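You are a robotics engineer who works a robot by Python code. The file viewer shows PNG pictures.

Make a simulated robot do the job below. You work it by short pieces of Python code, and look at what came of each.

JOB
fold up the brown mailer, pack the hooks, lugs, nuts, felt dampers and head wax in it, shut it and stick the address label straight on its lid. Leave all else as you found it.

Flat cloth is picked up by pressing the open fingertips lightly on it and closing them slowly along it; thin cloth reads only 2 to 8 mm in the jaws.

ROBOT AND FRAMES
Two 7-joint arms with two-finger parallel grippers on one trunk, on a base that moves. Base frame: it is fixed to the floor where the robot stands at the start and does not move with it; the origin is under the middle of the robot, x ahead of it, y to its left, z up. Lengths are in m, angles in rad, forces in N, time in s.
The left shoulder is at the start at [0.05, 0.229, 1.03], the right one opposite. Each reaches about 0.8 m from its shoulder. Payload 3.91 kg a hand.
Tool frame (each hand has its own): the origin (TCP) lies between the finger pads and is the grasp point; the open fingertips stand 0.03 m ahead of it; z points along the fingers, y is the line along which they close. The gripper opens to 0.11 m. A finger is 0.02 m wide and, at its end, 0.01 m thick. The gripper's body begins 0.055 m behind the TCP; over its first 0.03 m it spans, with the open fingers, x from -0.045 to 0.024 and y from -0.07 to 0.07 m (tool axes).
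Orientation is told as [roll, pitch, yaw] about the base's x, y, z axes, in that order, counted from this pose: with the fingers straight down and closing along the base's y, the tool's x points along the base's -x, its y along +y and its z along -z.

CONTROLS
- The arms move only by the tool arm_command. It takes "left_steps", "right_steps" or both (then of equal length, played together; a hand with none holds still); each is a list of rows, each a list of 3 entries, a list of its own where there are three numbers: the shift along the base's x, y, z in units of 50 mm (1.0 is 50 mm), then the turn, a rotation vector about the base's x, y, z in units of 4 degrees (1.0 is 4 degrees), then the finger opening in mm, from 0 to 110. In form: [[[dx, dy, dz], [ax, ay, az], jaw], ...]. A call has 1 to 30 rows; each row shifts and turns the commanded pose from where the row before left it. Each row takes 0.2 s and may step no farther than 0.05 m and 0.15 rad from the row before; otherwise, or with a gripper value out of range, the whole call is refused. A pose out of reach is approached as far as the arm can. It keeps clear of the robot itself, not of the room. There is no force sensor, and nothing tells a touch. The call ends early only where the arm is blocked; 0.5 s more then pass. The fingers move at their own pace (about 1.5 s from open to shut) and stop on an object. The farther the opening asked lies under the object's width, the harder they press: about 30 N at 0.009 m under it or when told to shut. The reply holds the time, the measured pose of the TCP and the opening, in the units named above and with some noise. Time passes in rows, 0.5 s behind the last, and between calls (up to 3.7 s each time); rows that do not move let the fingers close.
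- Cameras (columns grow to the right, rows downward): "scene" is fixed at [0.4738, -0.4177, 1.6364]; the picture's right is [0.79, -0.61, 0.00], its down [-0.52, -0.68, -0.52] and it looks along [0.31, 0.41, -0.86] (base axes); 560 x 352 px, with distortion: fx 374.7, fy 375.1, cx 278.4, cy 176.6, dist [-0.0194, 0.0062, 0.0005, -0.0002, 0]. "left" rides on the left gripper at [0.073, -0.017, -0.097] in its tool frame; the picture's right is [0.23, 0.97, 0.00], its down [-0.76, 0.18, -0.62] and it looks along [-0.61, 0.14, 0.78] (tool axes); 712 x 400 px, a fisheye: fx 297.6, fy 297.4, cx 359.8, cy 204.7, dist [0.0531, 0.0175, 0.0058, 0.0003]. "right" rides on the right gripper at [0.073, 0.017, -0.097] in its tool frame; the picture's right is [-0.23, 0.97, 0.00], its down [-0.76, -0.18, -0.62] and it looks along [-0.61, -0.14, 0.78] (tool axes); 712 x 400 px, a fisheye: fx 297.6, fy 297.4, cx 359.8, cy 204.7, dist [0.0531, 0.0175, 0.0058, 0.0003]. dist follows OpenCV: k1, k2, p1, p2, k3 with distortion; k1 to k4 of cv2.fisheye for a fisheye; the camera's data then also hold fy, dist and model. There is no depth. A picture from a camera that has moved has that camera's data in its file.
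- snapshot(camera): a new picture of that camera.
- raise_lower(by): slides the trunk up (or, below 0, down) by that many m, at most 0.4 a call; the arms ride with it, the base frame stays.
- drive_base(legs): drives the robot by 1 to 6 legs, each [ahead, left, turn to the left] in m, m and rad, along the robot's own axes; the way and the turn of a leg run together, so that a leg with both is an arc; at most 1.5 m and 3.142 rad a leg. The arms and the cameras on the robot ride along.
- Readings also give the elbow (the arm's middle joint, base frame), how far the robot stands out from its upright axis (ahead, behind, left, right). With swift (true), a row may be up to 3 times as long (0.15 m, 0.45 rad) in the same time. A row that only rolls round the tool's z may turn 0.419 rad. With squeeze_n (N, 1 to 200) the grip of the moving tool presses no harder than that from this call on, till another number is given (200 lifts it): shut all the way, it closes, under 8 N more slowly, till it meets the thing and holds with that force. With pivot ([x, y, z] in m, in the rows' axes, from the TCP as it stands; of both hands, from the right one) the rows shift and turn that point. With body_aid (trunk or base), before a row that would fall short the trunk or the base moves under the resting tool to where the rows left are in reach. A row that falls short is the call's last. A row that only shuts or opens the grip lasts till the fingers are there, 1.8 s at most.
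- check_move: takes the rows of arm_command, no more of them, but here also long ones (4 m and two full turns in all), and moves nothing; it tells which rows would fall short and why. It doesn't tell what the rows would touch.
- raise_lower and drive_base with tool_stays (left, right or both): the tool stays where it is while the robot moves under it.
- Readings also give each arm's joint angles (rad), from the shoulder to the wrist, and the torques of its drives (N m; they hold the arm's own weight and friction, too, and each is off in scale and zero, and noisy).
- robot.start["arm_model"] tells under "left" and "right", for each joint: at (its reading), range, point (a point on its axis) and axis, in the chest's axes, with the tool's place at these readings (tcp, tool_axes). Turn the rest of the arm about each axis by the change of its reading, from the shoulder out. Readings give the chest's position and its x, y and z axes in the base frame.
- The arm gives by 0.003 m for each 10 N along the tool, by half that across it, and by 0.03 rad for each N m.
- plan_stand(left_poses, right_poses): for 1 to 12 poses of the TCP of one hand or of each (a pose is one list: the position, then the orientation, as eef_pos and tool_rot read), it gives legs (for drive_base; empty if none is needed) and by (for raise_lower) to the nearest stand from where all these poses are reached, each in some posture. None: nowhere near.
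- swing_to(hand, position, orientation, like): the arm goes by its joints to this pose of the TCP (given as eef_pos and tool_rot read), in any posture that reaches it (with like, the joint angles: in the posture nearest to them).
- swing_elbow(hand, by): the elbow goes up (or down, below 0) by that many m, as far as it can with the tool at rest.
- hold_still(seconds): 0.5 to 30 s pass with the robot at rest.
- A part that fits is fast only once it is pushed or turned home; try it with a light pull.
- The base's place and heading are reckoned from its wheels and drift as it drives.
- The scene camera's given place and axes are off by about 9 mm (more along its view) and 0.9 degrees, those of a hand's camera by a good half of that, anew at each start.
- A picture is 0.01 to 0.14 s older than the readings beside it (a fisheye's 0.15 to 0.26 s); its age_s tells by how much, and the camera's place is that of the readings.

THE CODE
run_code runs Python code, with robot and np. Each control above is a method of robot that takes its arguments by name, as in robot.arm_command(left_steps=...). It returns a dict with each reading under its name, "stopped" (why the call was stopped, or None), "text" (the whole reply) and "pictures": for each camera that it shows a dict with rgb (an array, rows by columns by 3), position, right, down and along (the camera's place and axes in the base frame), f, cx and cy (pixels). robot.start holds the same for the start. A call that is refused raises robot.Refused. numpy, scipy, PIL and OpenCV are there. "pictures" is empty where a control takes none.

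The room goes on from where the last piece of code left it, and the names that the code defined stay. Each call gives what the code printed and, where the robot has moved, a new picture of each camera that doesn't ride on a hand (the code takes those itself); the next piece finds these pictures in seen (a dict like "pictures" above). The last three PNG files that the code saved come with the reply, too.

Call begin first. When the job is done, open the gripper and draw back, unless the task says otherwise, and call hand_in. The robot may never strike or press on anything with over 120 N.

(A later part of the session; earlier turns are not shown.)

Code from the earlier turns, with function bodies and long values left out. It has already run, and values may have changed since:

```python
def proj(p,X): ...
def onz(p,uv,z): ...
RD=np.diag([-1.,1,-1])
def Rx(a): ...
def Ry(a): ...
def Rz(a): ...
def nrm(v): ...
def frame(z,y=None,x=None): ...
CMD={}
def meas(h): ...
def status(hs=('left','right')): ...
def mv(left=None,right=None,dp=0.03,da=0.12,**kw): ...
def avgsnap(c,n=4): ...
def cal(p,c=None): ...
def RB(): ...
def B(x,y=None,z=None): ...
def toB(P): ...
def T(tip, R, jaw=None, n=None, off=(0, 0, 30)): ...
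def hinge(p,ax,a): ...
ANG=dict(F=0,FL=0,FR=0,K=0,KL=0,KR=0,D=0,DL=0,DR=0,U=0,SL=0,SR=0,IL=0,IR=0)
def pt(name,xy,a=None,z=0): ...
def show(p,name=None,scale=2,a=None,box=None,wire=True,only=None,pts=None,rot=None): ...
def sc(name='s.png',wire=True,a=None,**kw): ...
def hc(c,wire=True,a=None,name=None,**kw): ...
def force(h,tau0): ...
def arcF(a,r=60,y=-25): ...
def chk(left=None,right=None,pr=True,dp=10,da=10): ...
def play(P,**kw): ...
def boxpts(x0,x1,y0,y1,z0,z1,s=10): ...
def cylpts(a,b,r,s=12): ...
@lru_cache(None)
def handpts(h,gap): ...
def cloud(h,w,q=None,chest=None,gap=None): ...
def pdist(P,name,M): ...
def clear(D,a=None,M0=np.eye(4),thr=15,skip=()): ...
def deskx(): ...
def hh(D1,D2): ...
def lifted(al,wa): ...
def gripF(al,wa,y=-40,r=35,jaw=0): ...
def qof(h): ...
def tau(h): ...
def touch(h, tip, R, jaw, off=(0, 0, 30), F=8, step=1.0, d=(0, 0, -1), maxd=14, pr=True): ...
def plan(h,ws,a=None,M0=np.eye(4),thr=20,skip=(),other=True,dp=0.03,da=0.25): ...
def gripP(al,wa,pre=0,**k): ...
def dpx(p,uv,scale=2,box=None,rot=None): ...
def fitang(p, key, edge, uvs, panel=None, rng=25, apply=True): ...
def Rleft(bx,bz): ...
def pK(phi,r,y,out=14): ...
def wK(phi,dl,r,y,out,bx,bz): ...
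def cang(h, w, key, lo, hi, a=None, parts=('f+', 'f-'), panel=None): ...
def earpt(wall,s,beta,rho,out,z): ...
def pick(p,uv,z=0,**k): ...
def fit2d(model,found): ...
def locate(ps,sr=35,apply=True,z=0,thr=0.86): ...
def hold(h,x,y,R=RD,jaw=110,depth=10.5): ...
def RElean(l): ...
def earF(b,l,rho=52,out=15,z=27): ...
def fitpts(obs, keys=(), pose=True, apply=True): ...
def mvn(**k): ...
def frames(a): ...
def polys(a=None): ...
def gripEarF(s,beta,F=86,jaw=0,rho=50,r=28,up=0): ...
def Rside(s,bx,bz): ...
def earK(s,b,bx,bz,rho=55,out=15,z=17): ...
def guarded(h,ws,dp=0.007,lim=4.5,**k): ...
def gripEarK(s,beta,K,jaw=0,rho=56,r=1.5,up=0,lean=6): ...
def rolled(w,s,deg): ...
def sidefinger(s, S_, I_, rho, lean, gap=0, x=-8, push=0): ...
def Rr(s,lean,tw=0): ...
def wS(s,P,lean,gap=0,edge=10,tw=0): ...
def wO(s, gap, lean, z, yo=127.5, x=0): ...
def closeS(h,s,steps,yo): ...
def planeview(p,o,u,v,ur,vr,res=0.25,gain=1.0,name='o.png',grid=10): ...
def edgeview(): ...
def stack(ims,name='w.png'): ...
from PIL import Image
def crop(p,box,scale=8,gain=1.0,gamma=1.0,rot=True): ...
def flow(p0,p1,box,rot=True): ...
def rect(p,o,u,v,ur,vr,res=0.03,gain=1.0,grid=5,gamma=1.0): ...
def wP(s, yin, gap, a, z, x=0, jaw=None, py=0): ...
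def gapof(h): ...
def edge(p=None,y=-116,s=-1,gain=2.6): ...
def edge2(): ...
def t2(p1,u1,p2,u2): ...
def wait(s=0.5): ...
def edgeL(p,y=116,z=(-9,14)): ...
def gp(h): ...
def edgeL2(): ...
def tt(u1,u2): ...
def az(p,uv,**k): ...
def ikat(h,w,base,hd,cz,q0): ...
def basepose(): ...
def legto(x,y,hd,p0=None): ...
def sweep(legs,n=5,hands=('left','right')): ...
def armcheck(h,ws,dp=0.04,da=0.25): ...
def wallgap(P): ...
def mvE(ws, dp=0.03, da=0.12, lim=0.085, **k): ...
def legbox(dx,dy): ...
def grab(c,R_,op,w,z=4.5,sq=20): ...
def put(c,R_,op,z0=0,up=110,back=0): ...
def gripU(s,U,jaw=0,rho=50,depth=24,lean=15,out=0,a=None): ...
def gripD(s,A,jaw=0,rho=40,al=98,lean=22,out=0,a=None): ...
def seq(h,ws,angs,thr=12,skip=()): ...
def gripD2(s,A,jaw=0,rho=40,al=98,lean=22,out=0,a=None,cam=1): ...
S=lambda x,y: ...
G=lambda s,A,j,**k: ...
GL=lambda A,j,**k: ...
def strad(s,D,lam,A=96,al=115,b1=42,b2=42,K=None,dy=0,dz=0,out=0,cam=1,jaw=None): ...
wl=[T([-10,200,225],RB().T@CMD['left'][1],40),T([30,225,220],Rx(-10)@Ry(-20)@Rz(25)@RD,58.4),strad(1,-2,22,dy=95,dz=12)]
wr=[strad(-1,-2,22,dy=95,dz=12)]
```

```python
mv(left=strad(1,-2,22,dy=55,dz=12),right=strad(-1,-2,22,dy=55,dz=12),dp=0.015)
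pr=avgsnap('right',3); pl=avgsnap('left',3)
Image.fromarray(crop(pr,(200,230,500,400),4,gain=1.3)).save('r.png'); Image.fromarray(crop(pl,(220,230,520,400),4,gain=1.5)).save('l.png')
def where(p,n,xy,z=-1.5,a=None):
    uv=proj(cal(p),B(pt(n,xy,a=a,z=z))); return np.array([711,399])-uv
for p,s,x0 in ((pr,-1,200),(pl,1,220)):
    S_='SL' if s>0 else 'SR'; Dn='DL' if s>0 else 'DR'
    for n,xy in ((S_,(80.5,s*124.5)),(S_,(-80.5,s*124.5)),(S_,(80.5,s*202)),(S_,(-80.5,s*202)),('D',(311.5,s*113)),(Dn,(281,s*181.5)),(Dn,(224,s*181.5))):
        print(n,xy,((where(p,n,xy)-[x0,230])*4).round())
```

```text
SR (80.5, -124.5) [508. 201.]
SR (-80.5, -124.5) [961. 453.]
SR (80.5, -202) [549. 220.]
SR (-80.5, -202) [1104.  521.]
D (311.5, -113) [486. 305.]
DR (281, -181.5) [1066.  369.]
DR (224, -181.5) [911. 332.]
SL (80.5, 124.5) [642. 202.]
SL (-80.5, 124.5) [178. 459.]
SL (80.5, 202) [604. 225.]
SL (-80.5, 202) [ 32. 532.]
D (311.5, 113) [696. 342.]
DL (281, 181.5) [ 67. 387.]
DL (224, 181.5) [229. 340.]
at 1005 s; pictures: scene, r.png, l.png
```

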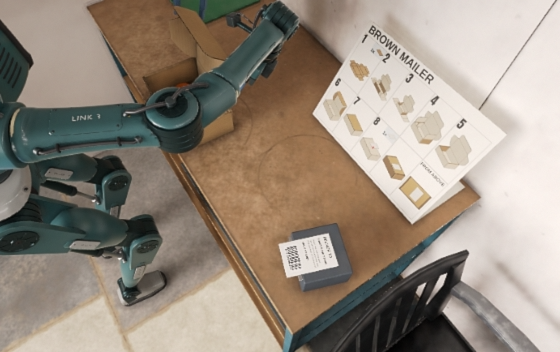

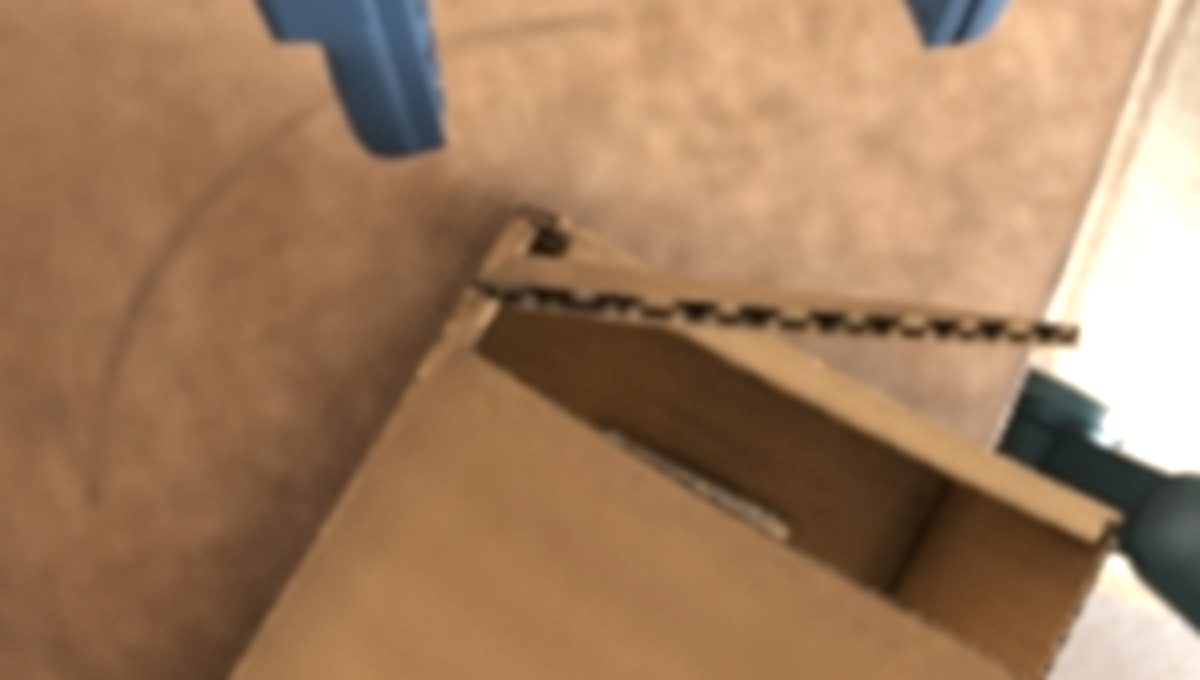

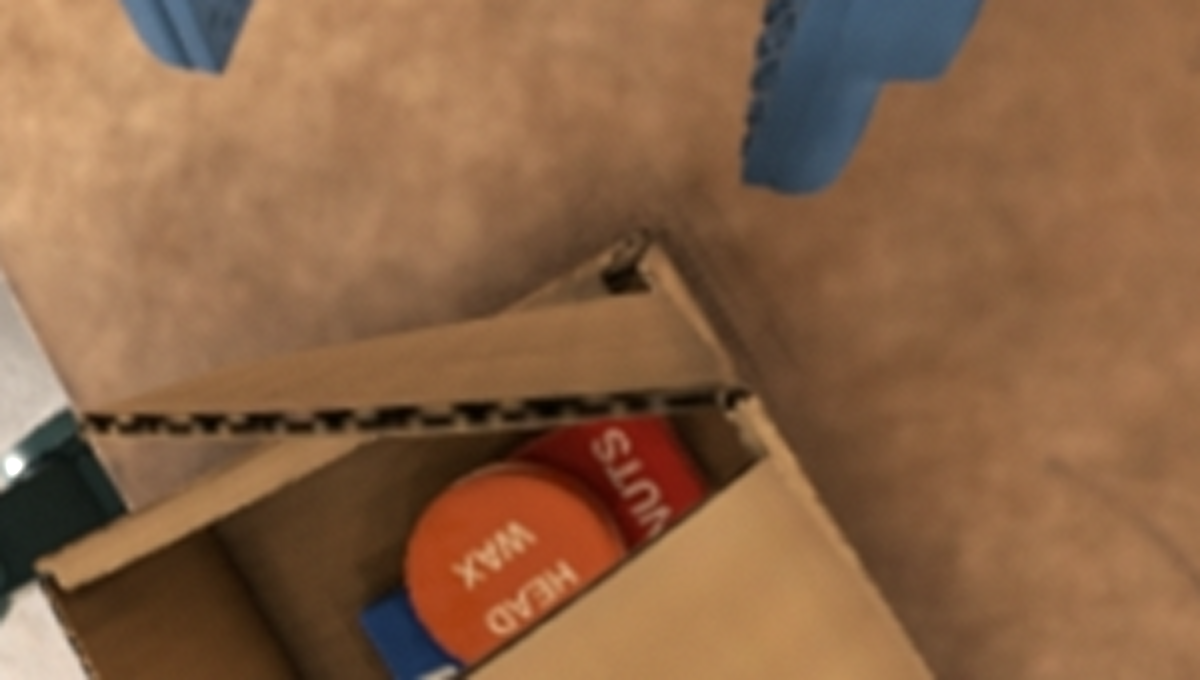

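```python
SR_=lambda x,y:((200+x/4)*2,(230+y/4)*2); SL_=lambda x,y:((220+x/4)*2,(230+y/4)*2)
obs=[(pr,'SR',(80.5,-202),SR_(562,220),-1.5),(pr,'SR',(-80.5,-202),SR_(1116,520),-1.5),(pr,'D',(311.5,-113),SR_(480,292),-1.5),(pr,'DR',(281,-181.5),SR_(1078,333),-1.5),
(pl,'SL',(80.5,202),SL_(605,268),-1.5),(pl,'SL',(-80.5,202),SL_(42,567),-1.5),(pl,'D',(311.5,113),SL_(738,398),-1.5),(pl,'DL',(281,181.5),SL_(83,424),-1.5),(pl,'SL',(80.5,124.5),SL_(645,232),-1.5)]
fitpts(obs,keys=('D','DL','DR'))
for s,p in ((-1,pr),(1,pl)):
    u=SR_(480,292) if s<0 else SL_(738,398)
    W=onz(cal(p),dpx(p,u),B(pt('D',(311.5,s*113)))[2]); print(toB(W).round(1), pt('D',(311.5,s*113),z=-1.5).round(1))
```

```text
pose [-2.1 -6.2  0.6] {'D': -3.4, 'DL': 67.8, 'DR': 71.4} px [ 4.8  5.7 13.6  0.7  3.   1.6  1.7  0.1  1.7]
[ 108.3 -108.6  229.5] [ 110.  -113.   229.3]
[109.8 112.5 229.5] [110.  113.  229.3]
at 1005 s; pictures: none, as the robot has not moved
```

```python
dY={1:1.5,-1:-4.0}
def both(D,lam,dy=0,**k): return dict(left=strad(1,D,lam,dy=dY[1]+dy,**k),right=strad(-1,D,lam,dy=dY[-1]+dy,**k))
mv(**both(-3,22,dy=26,dz=9),dp=0.012)
mv(**both(-3,22,dy=14,dz=2),dp=0.006)
mv(**both(0,22,dy=0,dz=0),dp=0.005)
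def two():
    global pr,pl
    pr=avgsnap('right',3); pl=avgsnap('left',3)
    Image.fromarray(crop(pr,(200,170,560,400),3,gain=1.3)).save('r.png'); Image.fromarray(crop(pl,(160,170,520,400),3,gain=1.5)).save('l.png')
two(); status()
```

```text
left pos [0.8045 0.4006 0.981 ] rpy [ 4.9 25.9 42.9] gap 59.1 err mm [-0.7 -2.7  1.3] rerr [0.1 0.4 0. ] 
    q [1.292, 0.192, -1.026, 0.881, 1.489, -1.899, 1.477] tau [16.5, -1.58, 4.92, 3.61, 0.74, 0.05, 0.06] elb [0.6276, 0.6067, 1.1058]
right pos [0.7792 0.1982 0.9784] rpy [ -4.6  25.9 -56.8] gap 59.0 err mm [-0.6 -0.9 -1.3] rerr [0.2 0.2 0.2] 
    q [1.459, 0.442, -1.468, 1.075, -1.237, 1.658, -1.59] tau [10.8, -0.23, 7.27, 1.09, 0.68, -0.21, 0.13] elb [0.5743, -0.0044, 1.1494]
t 1007.8 stopped None chest [0.2605, 0.3612, 1.1817]
at 1008 s; pictures: scene, r.png, l.png
```

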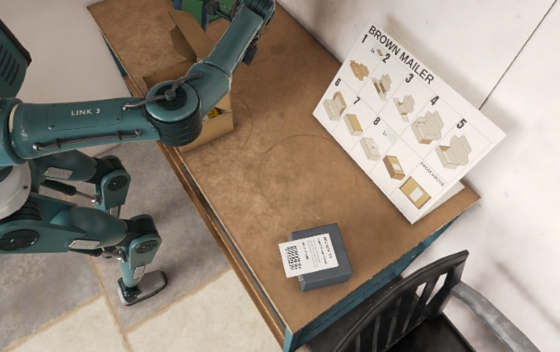

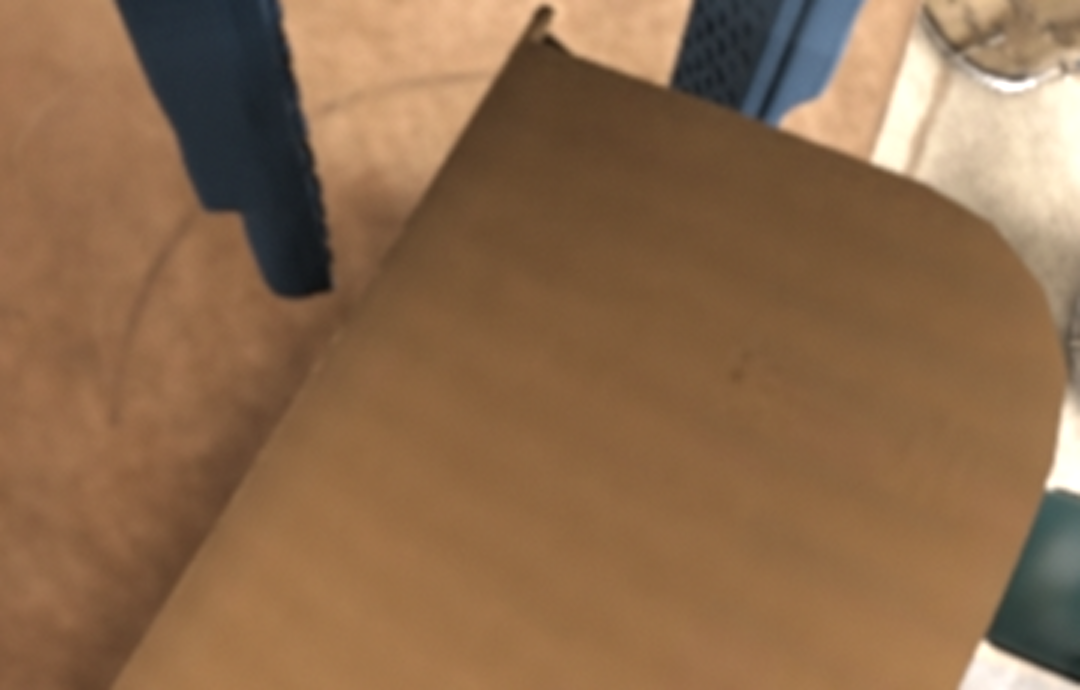

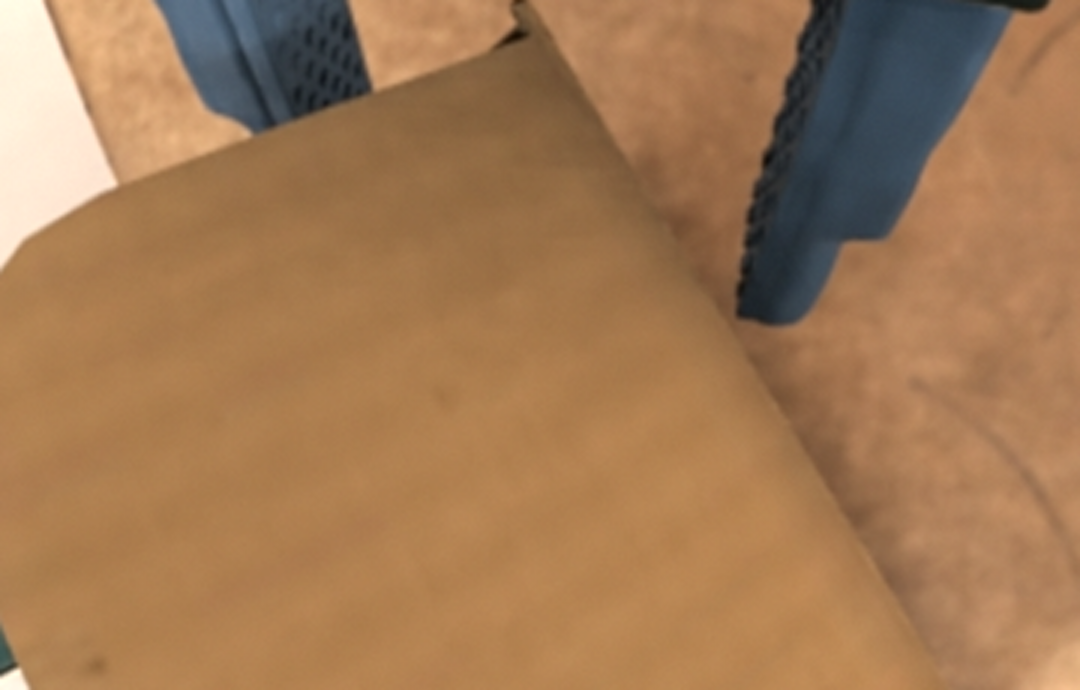

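```python
CR=lambda x,y:((200+x/3)*2,(170+y/3)*2); CL=lambda x,y:((160+x/3)*2,(170+y/3)*2)
def fingers(h):
    p,R=meas(h)[:2]; g=gp(h)/2
    return [toB(p+R@np.array([8,k*g,29])/1000).round(1) for k in (1,-1)]
for h,p,u in (('right',pr,CR(545,18)),('left',pl,CL(521,10))):
    print(h,toB(onz(cal(p),dpx(p,u),B(0,0,231)[2])).round(1),fingers(h))
show(pr,'right.png',2,a=dict(ANG,D=2,DL=96,DR=96)); show(pl,'left.png',2,a=dict(ANG,D=2,DL=96,DR=96))
```

```text
right [  93.  -107.4  231. ] [array([ 98.1, -67.7, 189.8]), array([  54.6, -107.3,  194. ])]
left [ 96.  111.5 231. ] [array([ 54.6, 109.1, 196.8]), array([ 98.3,  69.5, 192.2])]
at 1008 s; pictures: right.png, left.png
```

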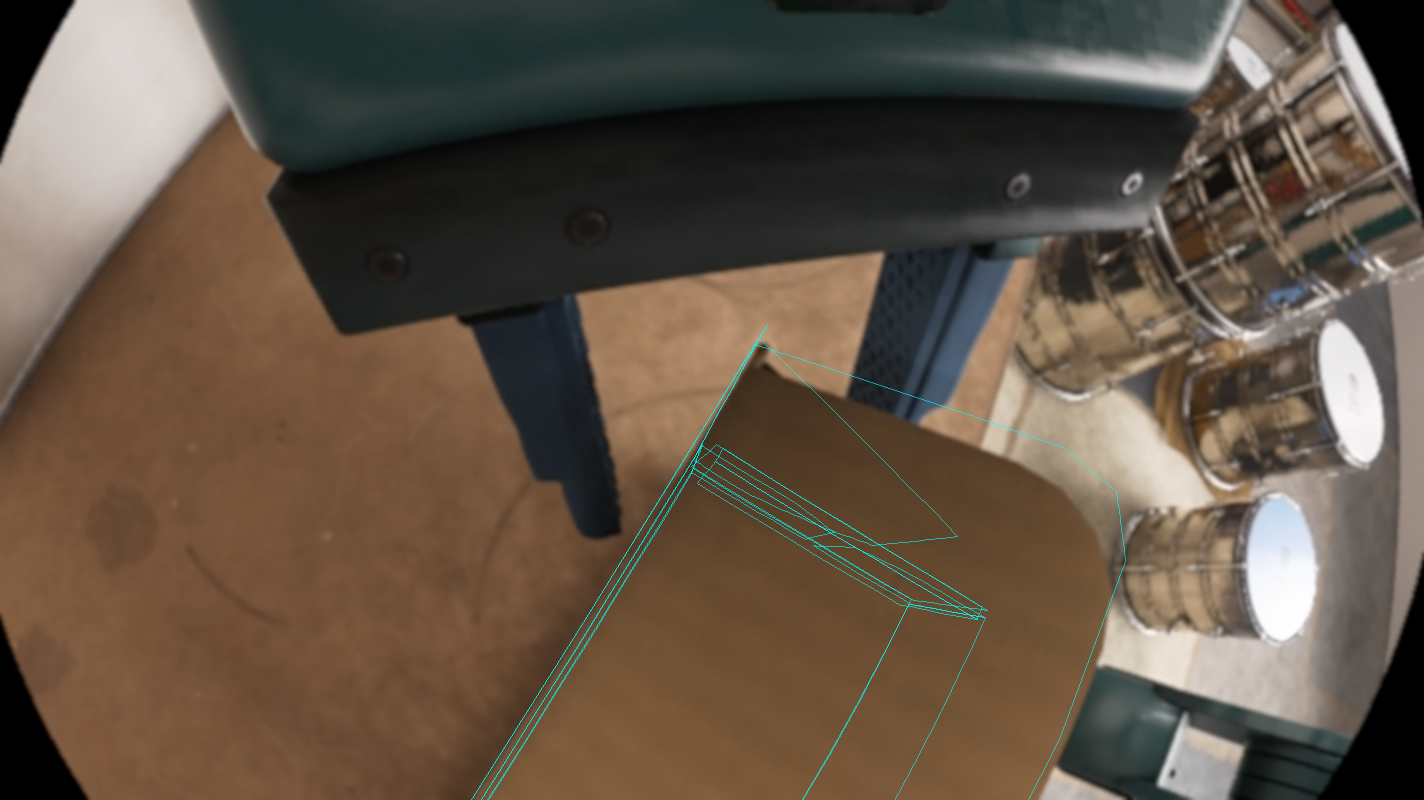

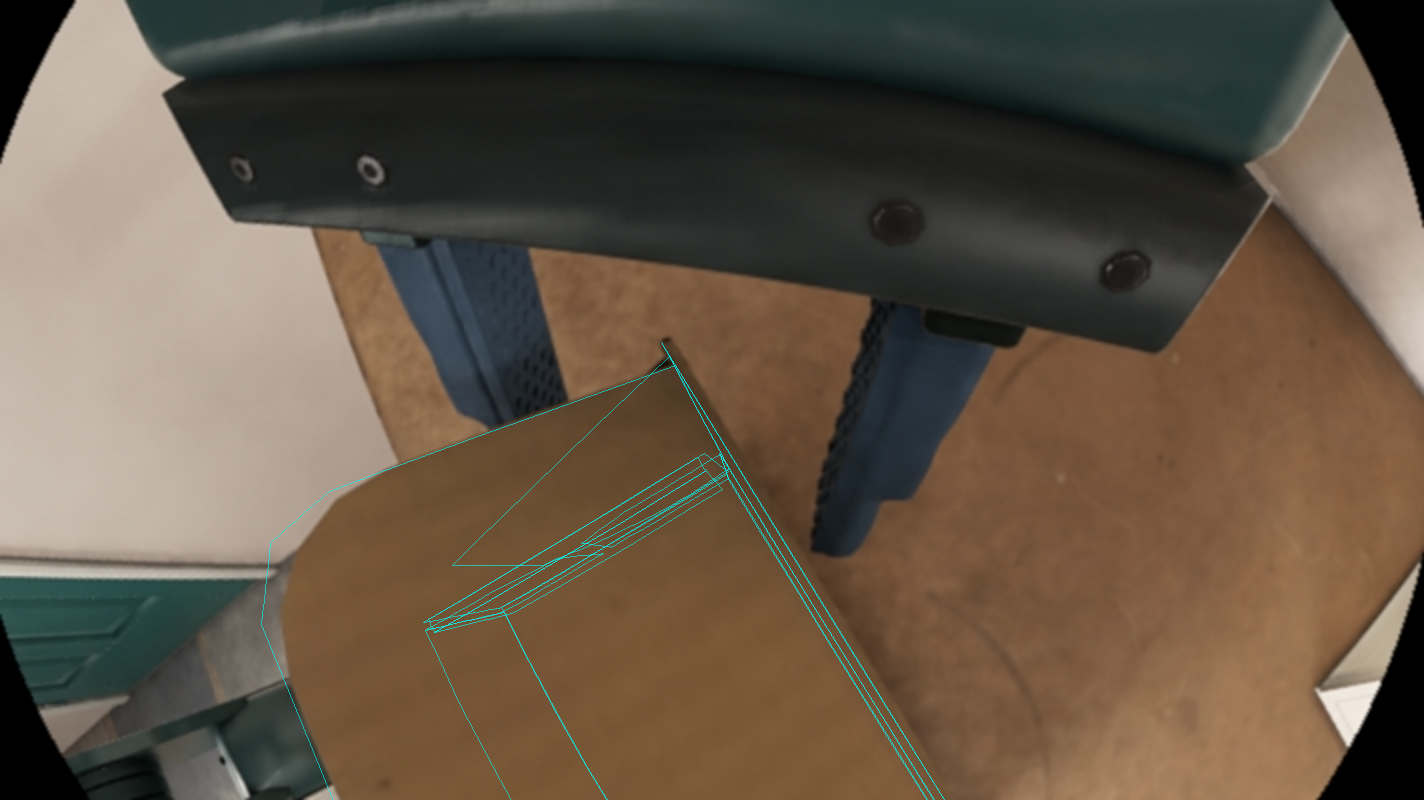

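```python
dY={1:1.5,-1:-6.0}
lamf=lambda D: float(np.interp(D,[0,30,61],[22,38,50]))
def lidto(Ds,**k):
    L=[both(D,lamf(D),**k) for D in Ds]
    return mv(left=[x['left'] for x in L],right=[x['right'] for x in L],dp=0.008,da=0.06)
lidto([0,6,12,18,24,30,35]); ANG.update(D=35,DL=96,DR=96)
pr=hc('right'); pl=hc('left'); status()
```

```text
left pos [0.7309 0.4152 0.9559] rpy [-22.6  17.8  29.6] gap 58.6 err mm [-1.8 -1.9  2.1] rerr [-0. -0. -0.] 
    q [0.977, 0.604, -0.949, 1.719, 1.436, -1.484, 1.576] tau [11.04, -0.05, 4.42, 2.92, 0.5, -0.06, 0.08] elb [0.5614, 0.7346, 1.0398]
right pos [0.7056 0.2051 0.954 ] rpy [ 22.7  17.9 -43.5] gap 58.7 err mm [-0.8 -0.3  0.2] rerr [0.1 0.  0.3] 
    q [1.297, 0.85, -1.415, 1.822, -1.475, 1.147, -1.491] tau [8.1, 0.48, 7.96, 1.1, 0.41, -0.61, 0.06] elb [0.4903, -0.1049, 1.1249]
t 1010.8 stopped None chest [0.2598, 0.3602, 1.1819]
at 1011 s; pictures: scene, right.png, left.png
```

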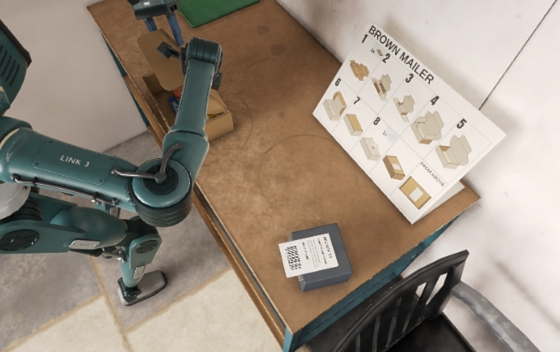

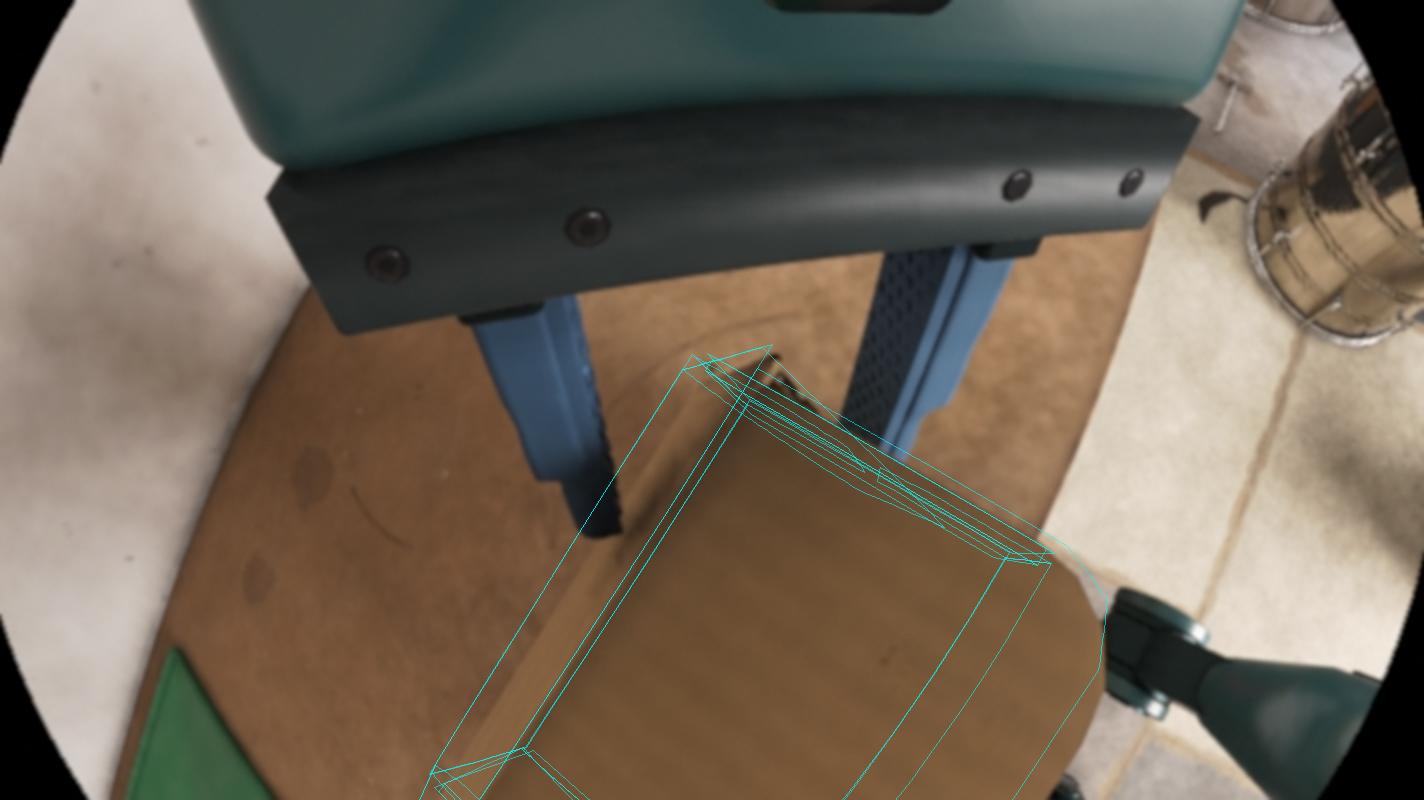

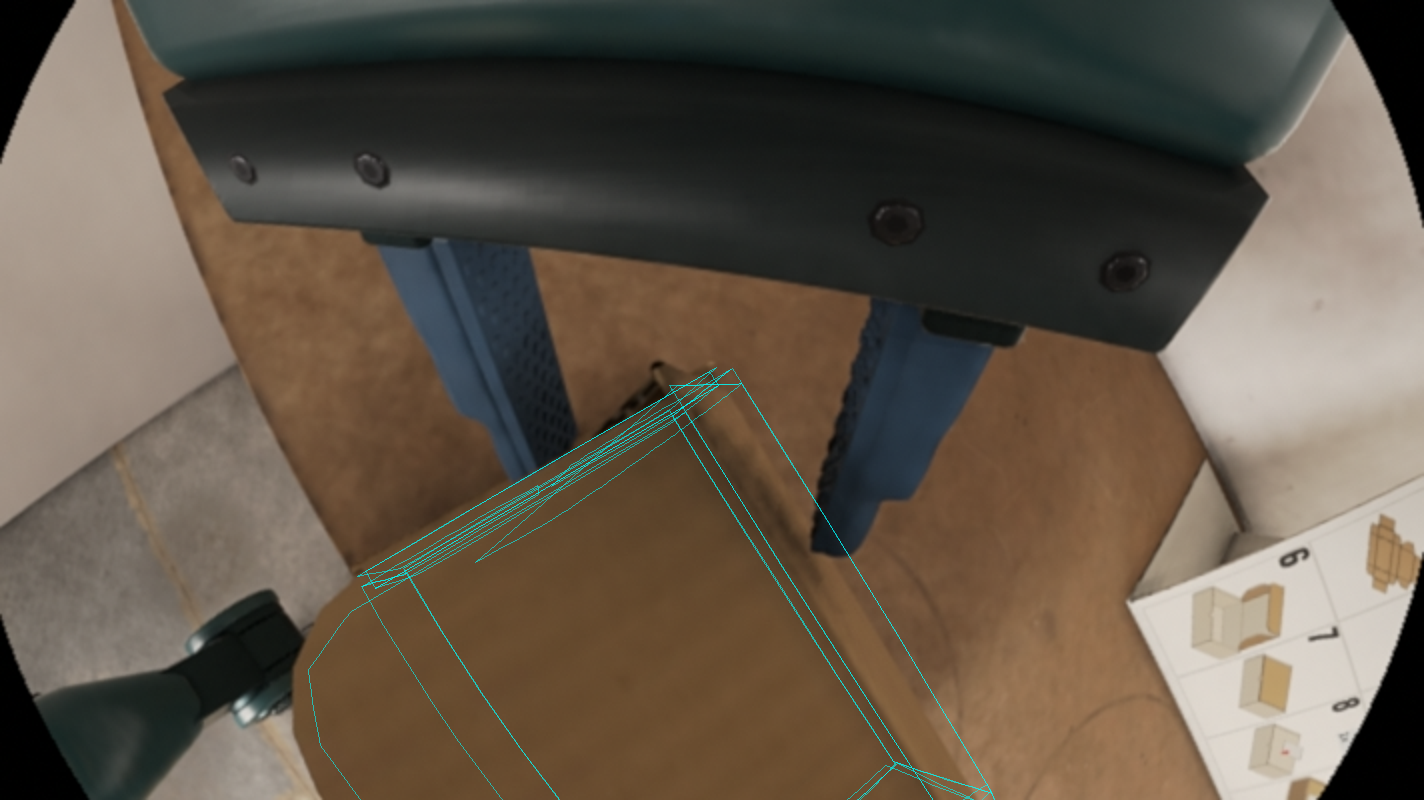

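```python
ANG['K']=90
dY={1:2.5,-1:-6.0}
lamf=lambda D: float(np.interp(D,[26,55],[40,52]))
print(toB(CMD['left'][0]).round(1),toB(both(26.3,lamf(26),al=112)['left'][0]).round(1))
lidto([28,34,40,45],al=113); ANG.update(D=45)
pr=hc('right',wire=False); pl=hc('left',wire=False); status()
```

```text
[ 17.8 110.4 189.8] [ 18.  111.5 191.1]
left pos [0.7006 0.4208 0.9299] rpy [-32.4  12.1  23.4] gap 58.6 err mm [-2.3 -2.6  1. ] rerr [ 0.   0.2 -0.1] 
    q [0.808, 0.728, -0.923, 1.918, 1.346, -1.279, 1.477] tau [9.87, 1.65, 5.18, 2.81, 0.35, 0.39, -0.02] elb [0.5221, 0.7674, 1.0237]
right pos [0.6745 0.208  0.9287] rpy [ 32.5  12.  -37.5] gap 58.7 err mm [-1.6  0.4 -0.2] rerr [0.  0.  0.2] 
    q [1.182, 0.976, -1.429, 2.014, -1.653, 0.923, -1.532] tau [6.82, 1.85, 6.49, 3.94, 0.36, -0.55, 0.08] elb [0.4503, -0.1318, 1.1095]
t 1012.8 stopped None chest [0.26, 0.3602, 1.1819]
at 1013 s; pictures: scene, right.png, left.png
```

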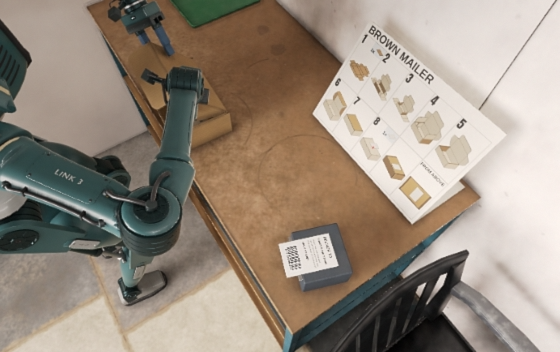

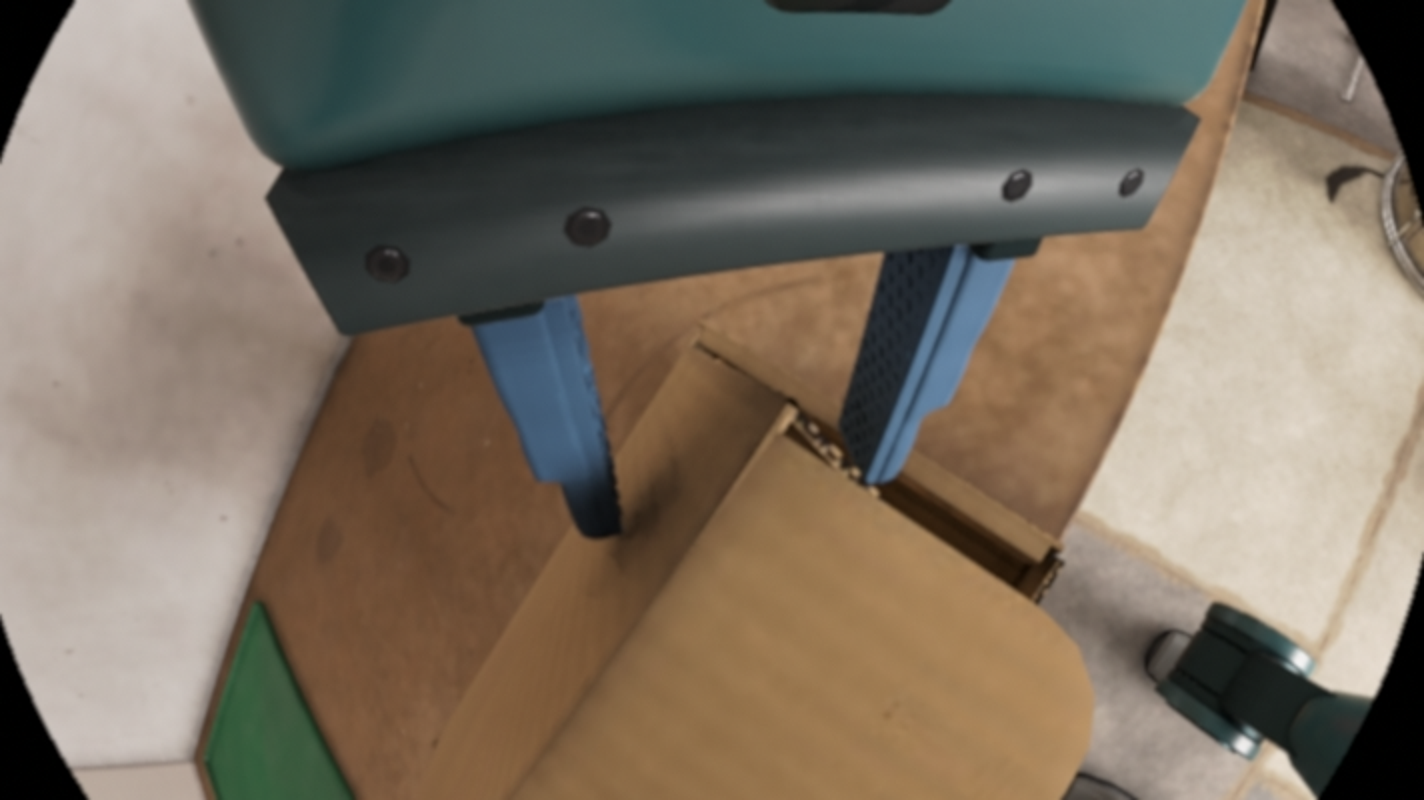

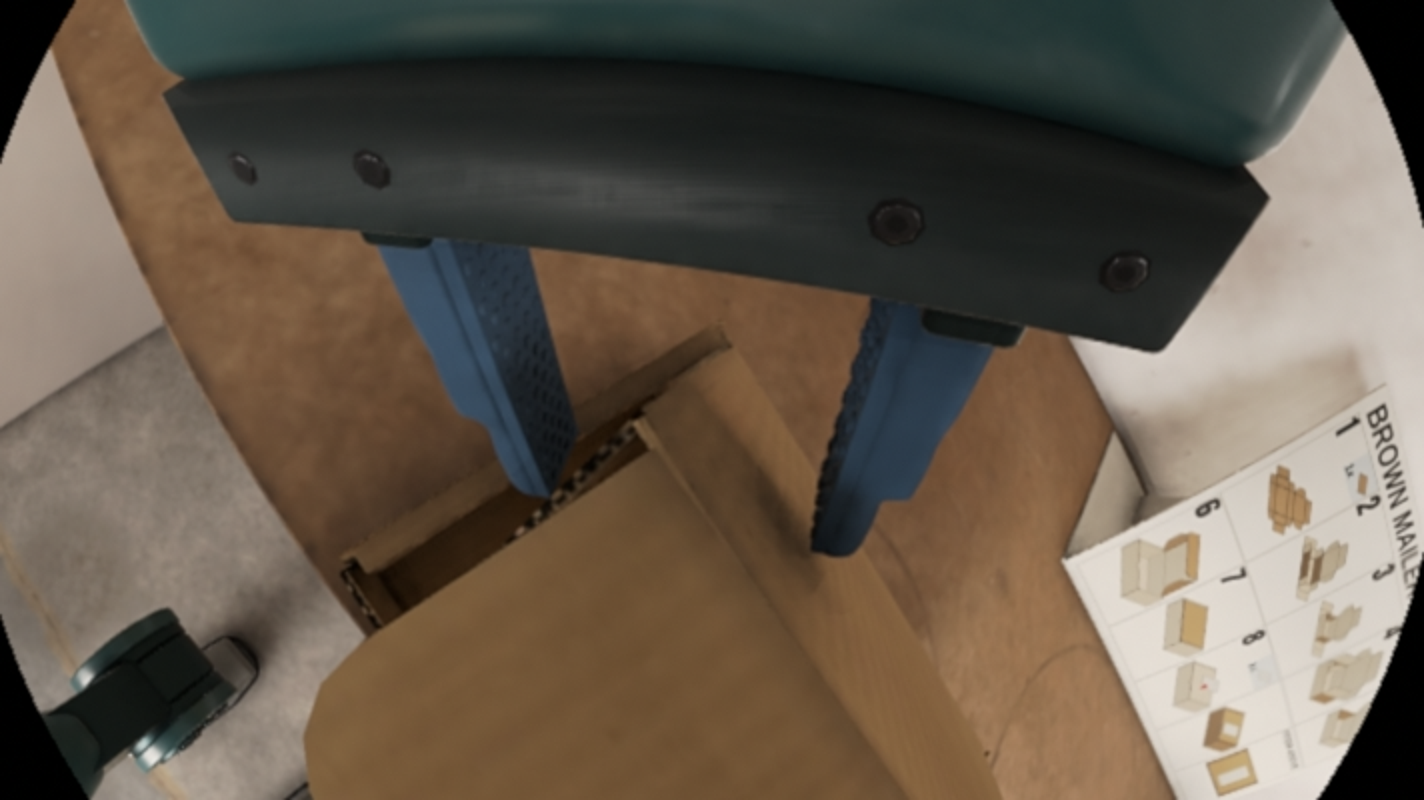

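```python
lidto([50,55],al=115); ANG.update(D=55)
pr=hc('right'); pl=hc('left'); status()
for h in ('left','right'):
    print(h,clear(cloud(h,CMD[h],qof(h)),thr=20))
```

```text
left pos [0.6878 0.4229 0.9118] rpy [-37.6   6.4  20.2] gap 58.6 err mm [-1.8 -2.9 -0.5] rerr [ 0.2 -0.1 -0.2] 
    q [0.707, 0.792, -0.92, 2.004, 1.26, -1.134, 1.393] tau [9.54, 1.07, 5.24, 3.28, 0.45, 0.44, 0.01] elb [0.4973, 0.7839, 1.0142]
right pos [0.6611 0.2094 0.9129] rpy [ 37.6   6.7 -34.3] gap 58.9 err mm [-1.4  0.8  0.6] rerr [-0.1  0.2  0.3] 
    q [1.11, 1.028, -1.452, 2.089, -1.806, 0.791, -1.555] tau [5.43, 2.85, 6.53, 2.67, 0.12, -0.7, -0.05] elb [0.4357, -0.1393, 1.1059]
t 1014.3 stopped None chest [0.2598, 0.3603, 1.182]
left {'f+:DL': 2, 'f-:D': 0}
right {'f+:D': 0, 'f-:DR': 0}
at 1014 s; pictures: scene, right.png, left.png
```

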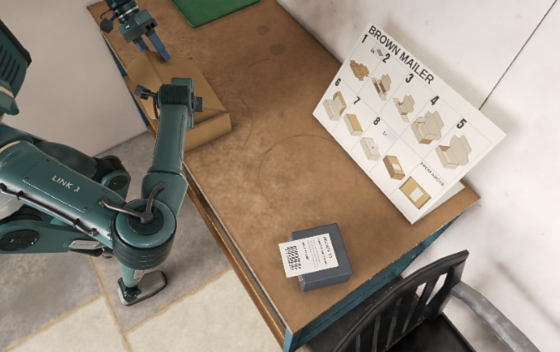

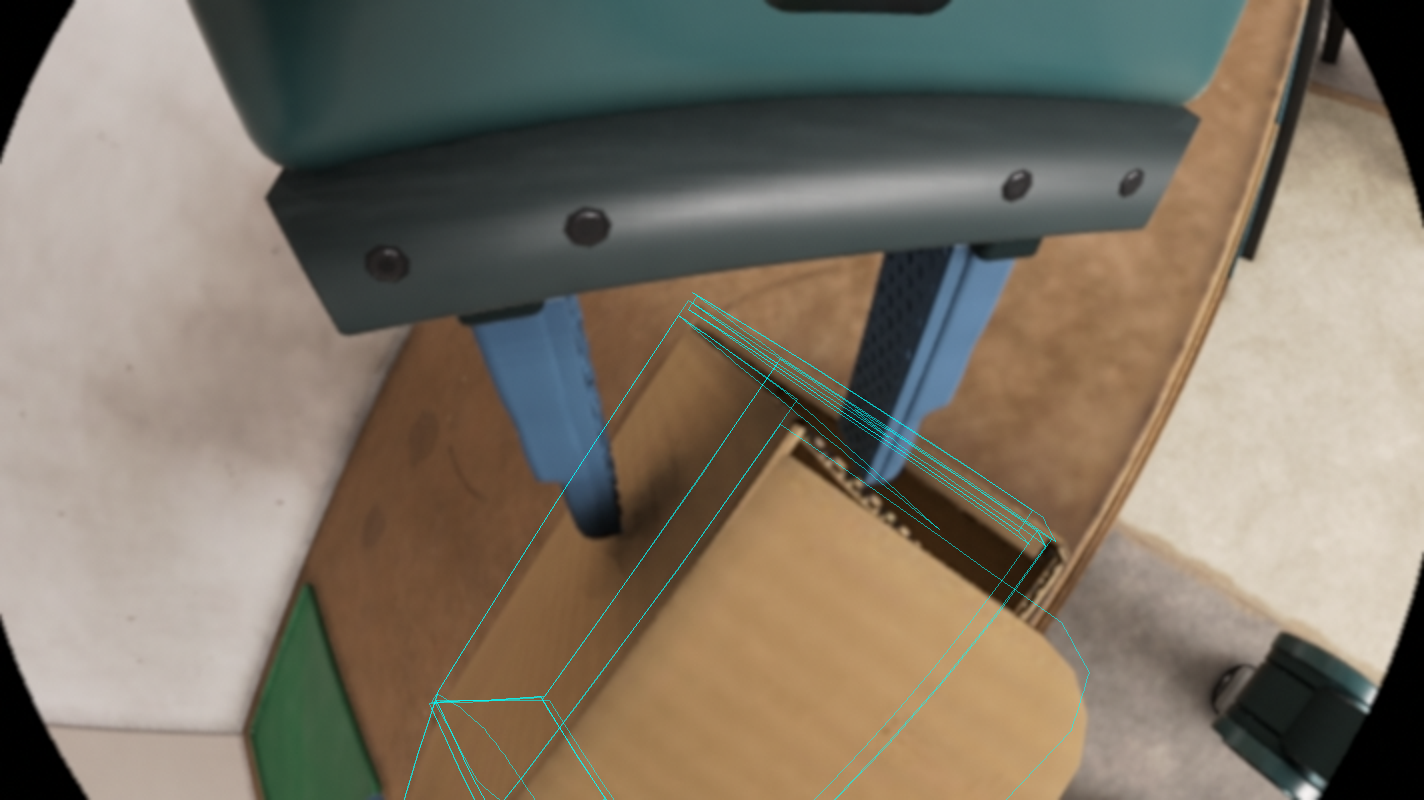

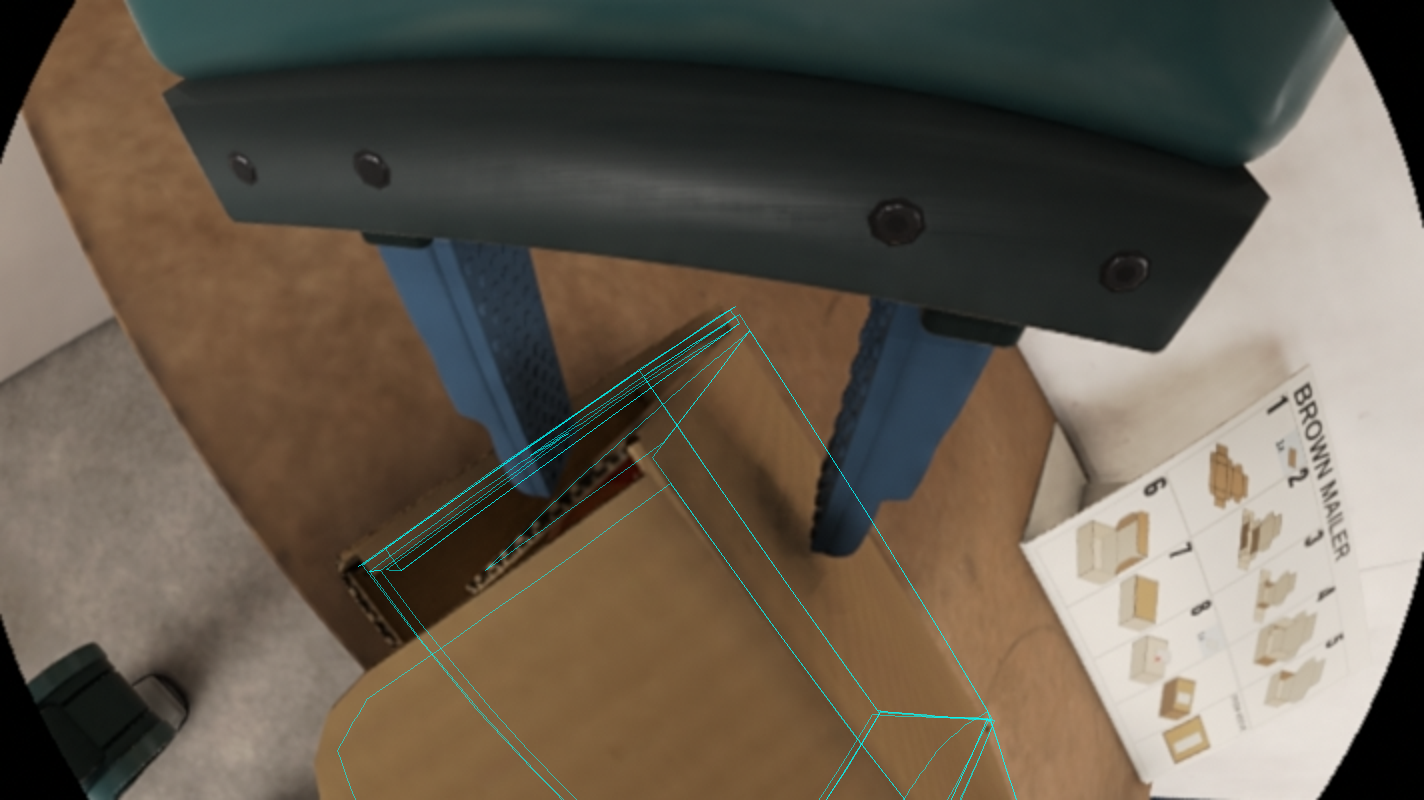

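```python
mv(**both(55,52,dy=14,al=115),dp=0.006)
mvE(strad(1,55,52,dy=25,al=115,out=60),dp=0.015)
ANG.update(DL=89,DR=89)
pr=hc('right',wire=False); pl=hc('left',wire=False); status()
```

```text
elbow gaps [182, 171]
left pos [0.6848 0.4821 0.9593] rpy [-37.6   6.4  20.1] gap 58.2 err mm [ 0.1 -2.4 -0.1] rerr [ 0.2 -0.1 -0.3] 
    q [0.716, 0.983, -0.798, 2.084, 1.466, -1.176, 1.314] tau [9.63, 3.28, 5.93, 2.83, 0.27, 0.46, 0.08] elb [0.4737, 0.8254, 1.0544]
right pos [0.6613 0.1952 0.9121] rpy [ 37.8   6.7 -34.3] gap 58.7 err mm [ 0.5  0.5 -0.2] rerr [0.  0.1 0.3] 
    q [1.103, 1.07, -1.445, 2.089, -1.763, 0.778, -1.611] tau [5.61, 3.37, 6.49, 3.02, 0.25, -0.38, -0.06] elb [0.4256, -0.1417, 1.1074]
t 1017.1 stopped None chest [0.2599, 0.3603, 1.1819]
at 1017 s; pictures: scene, right.png, left.png
```

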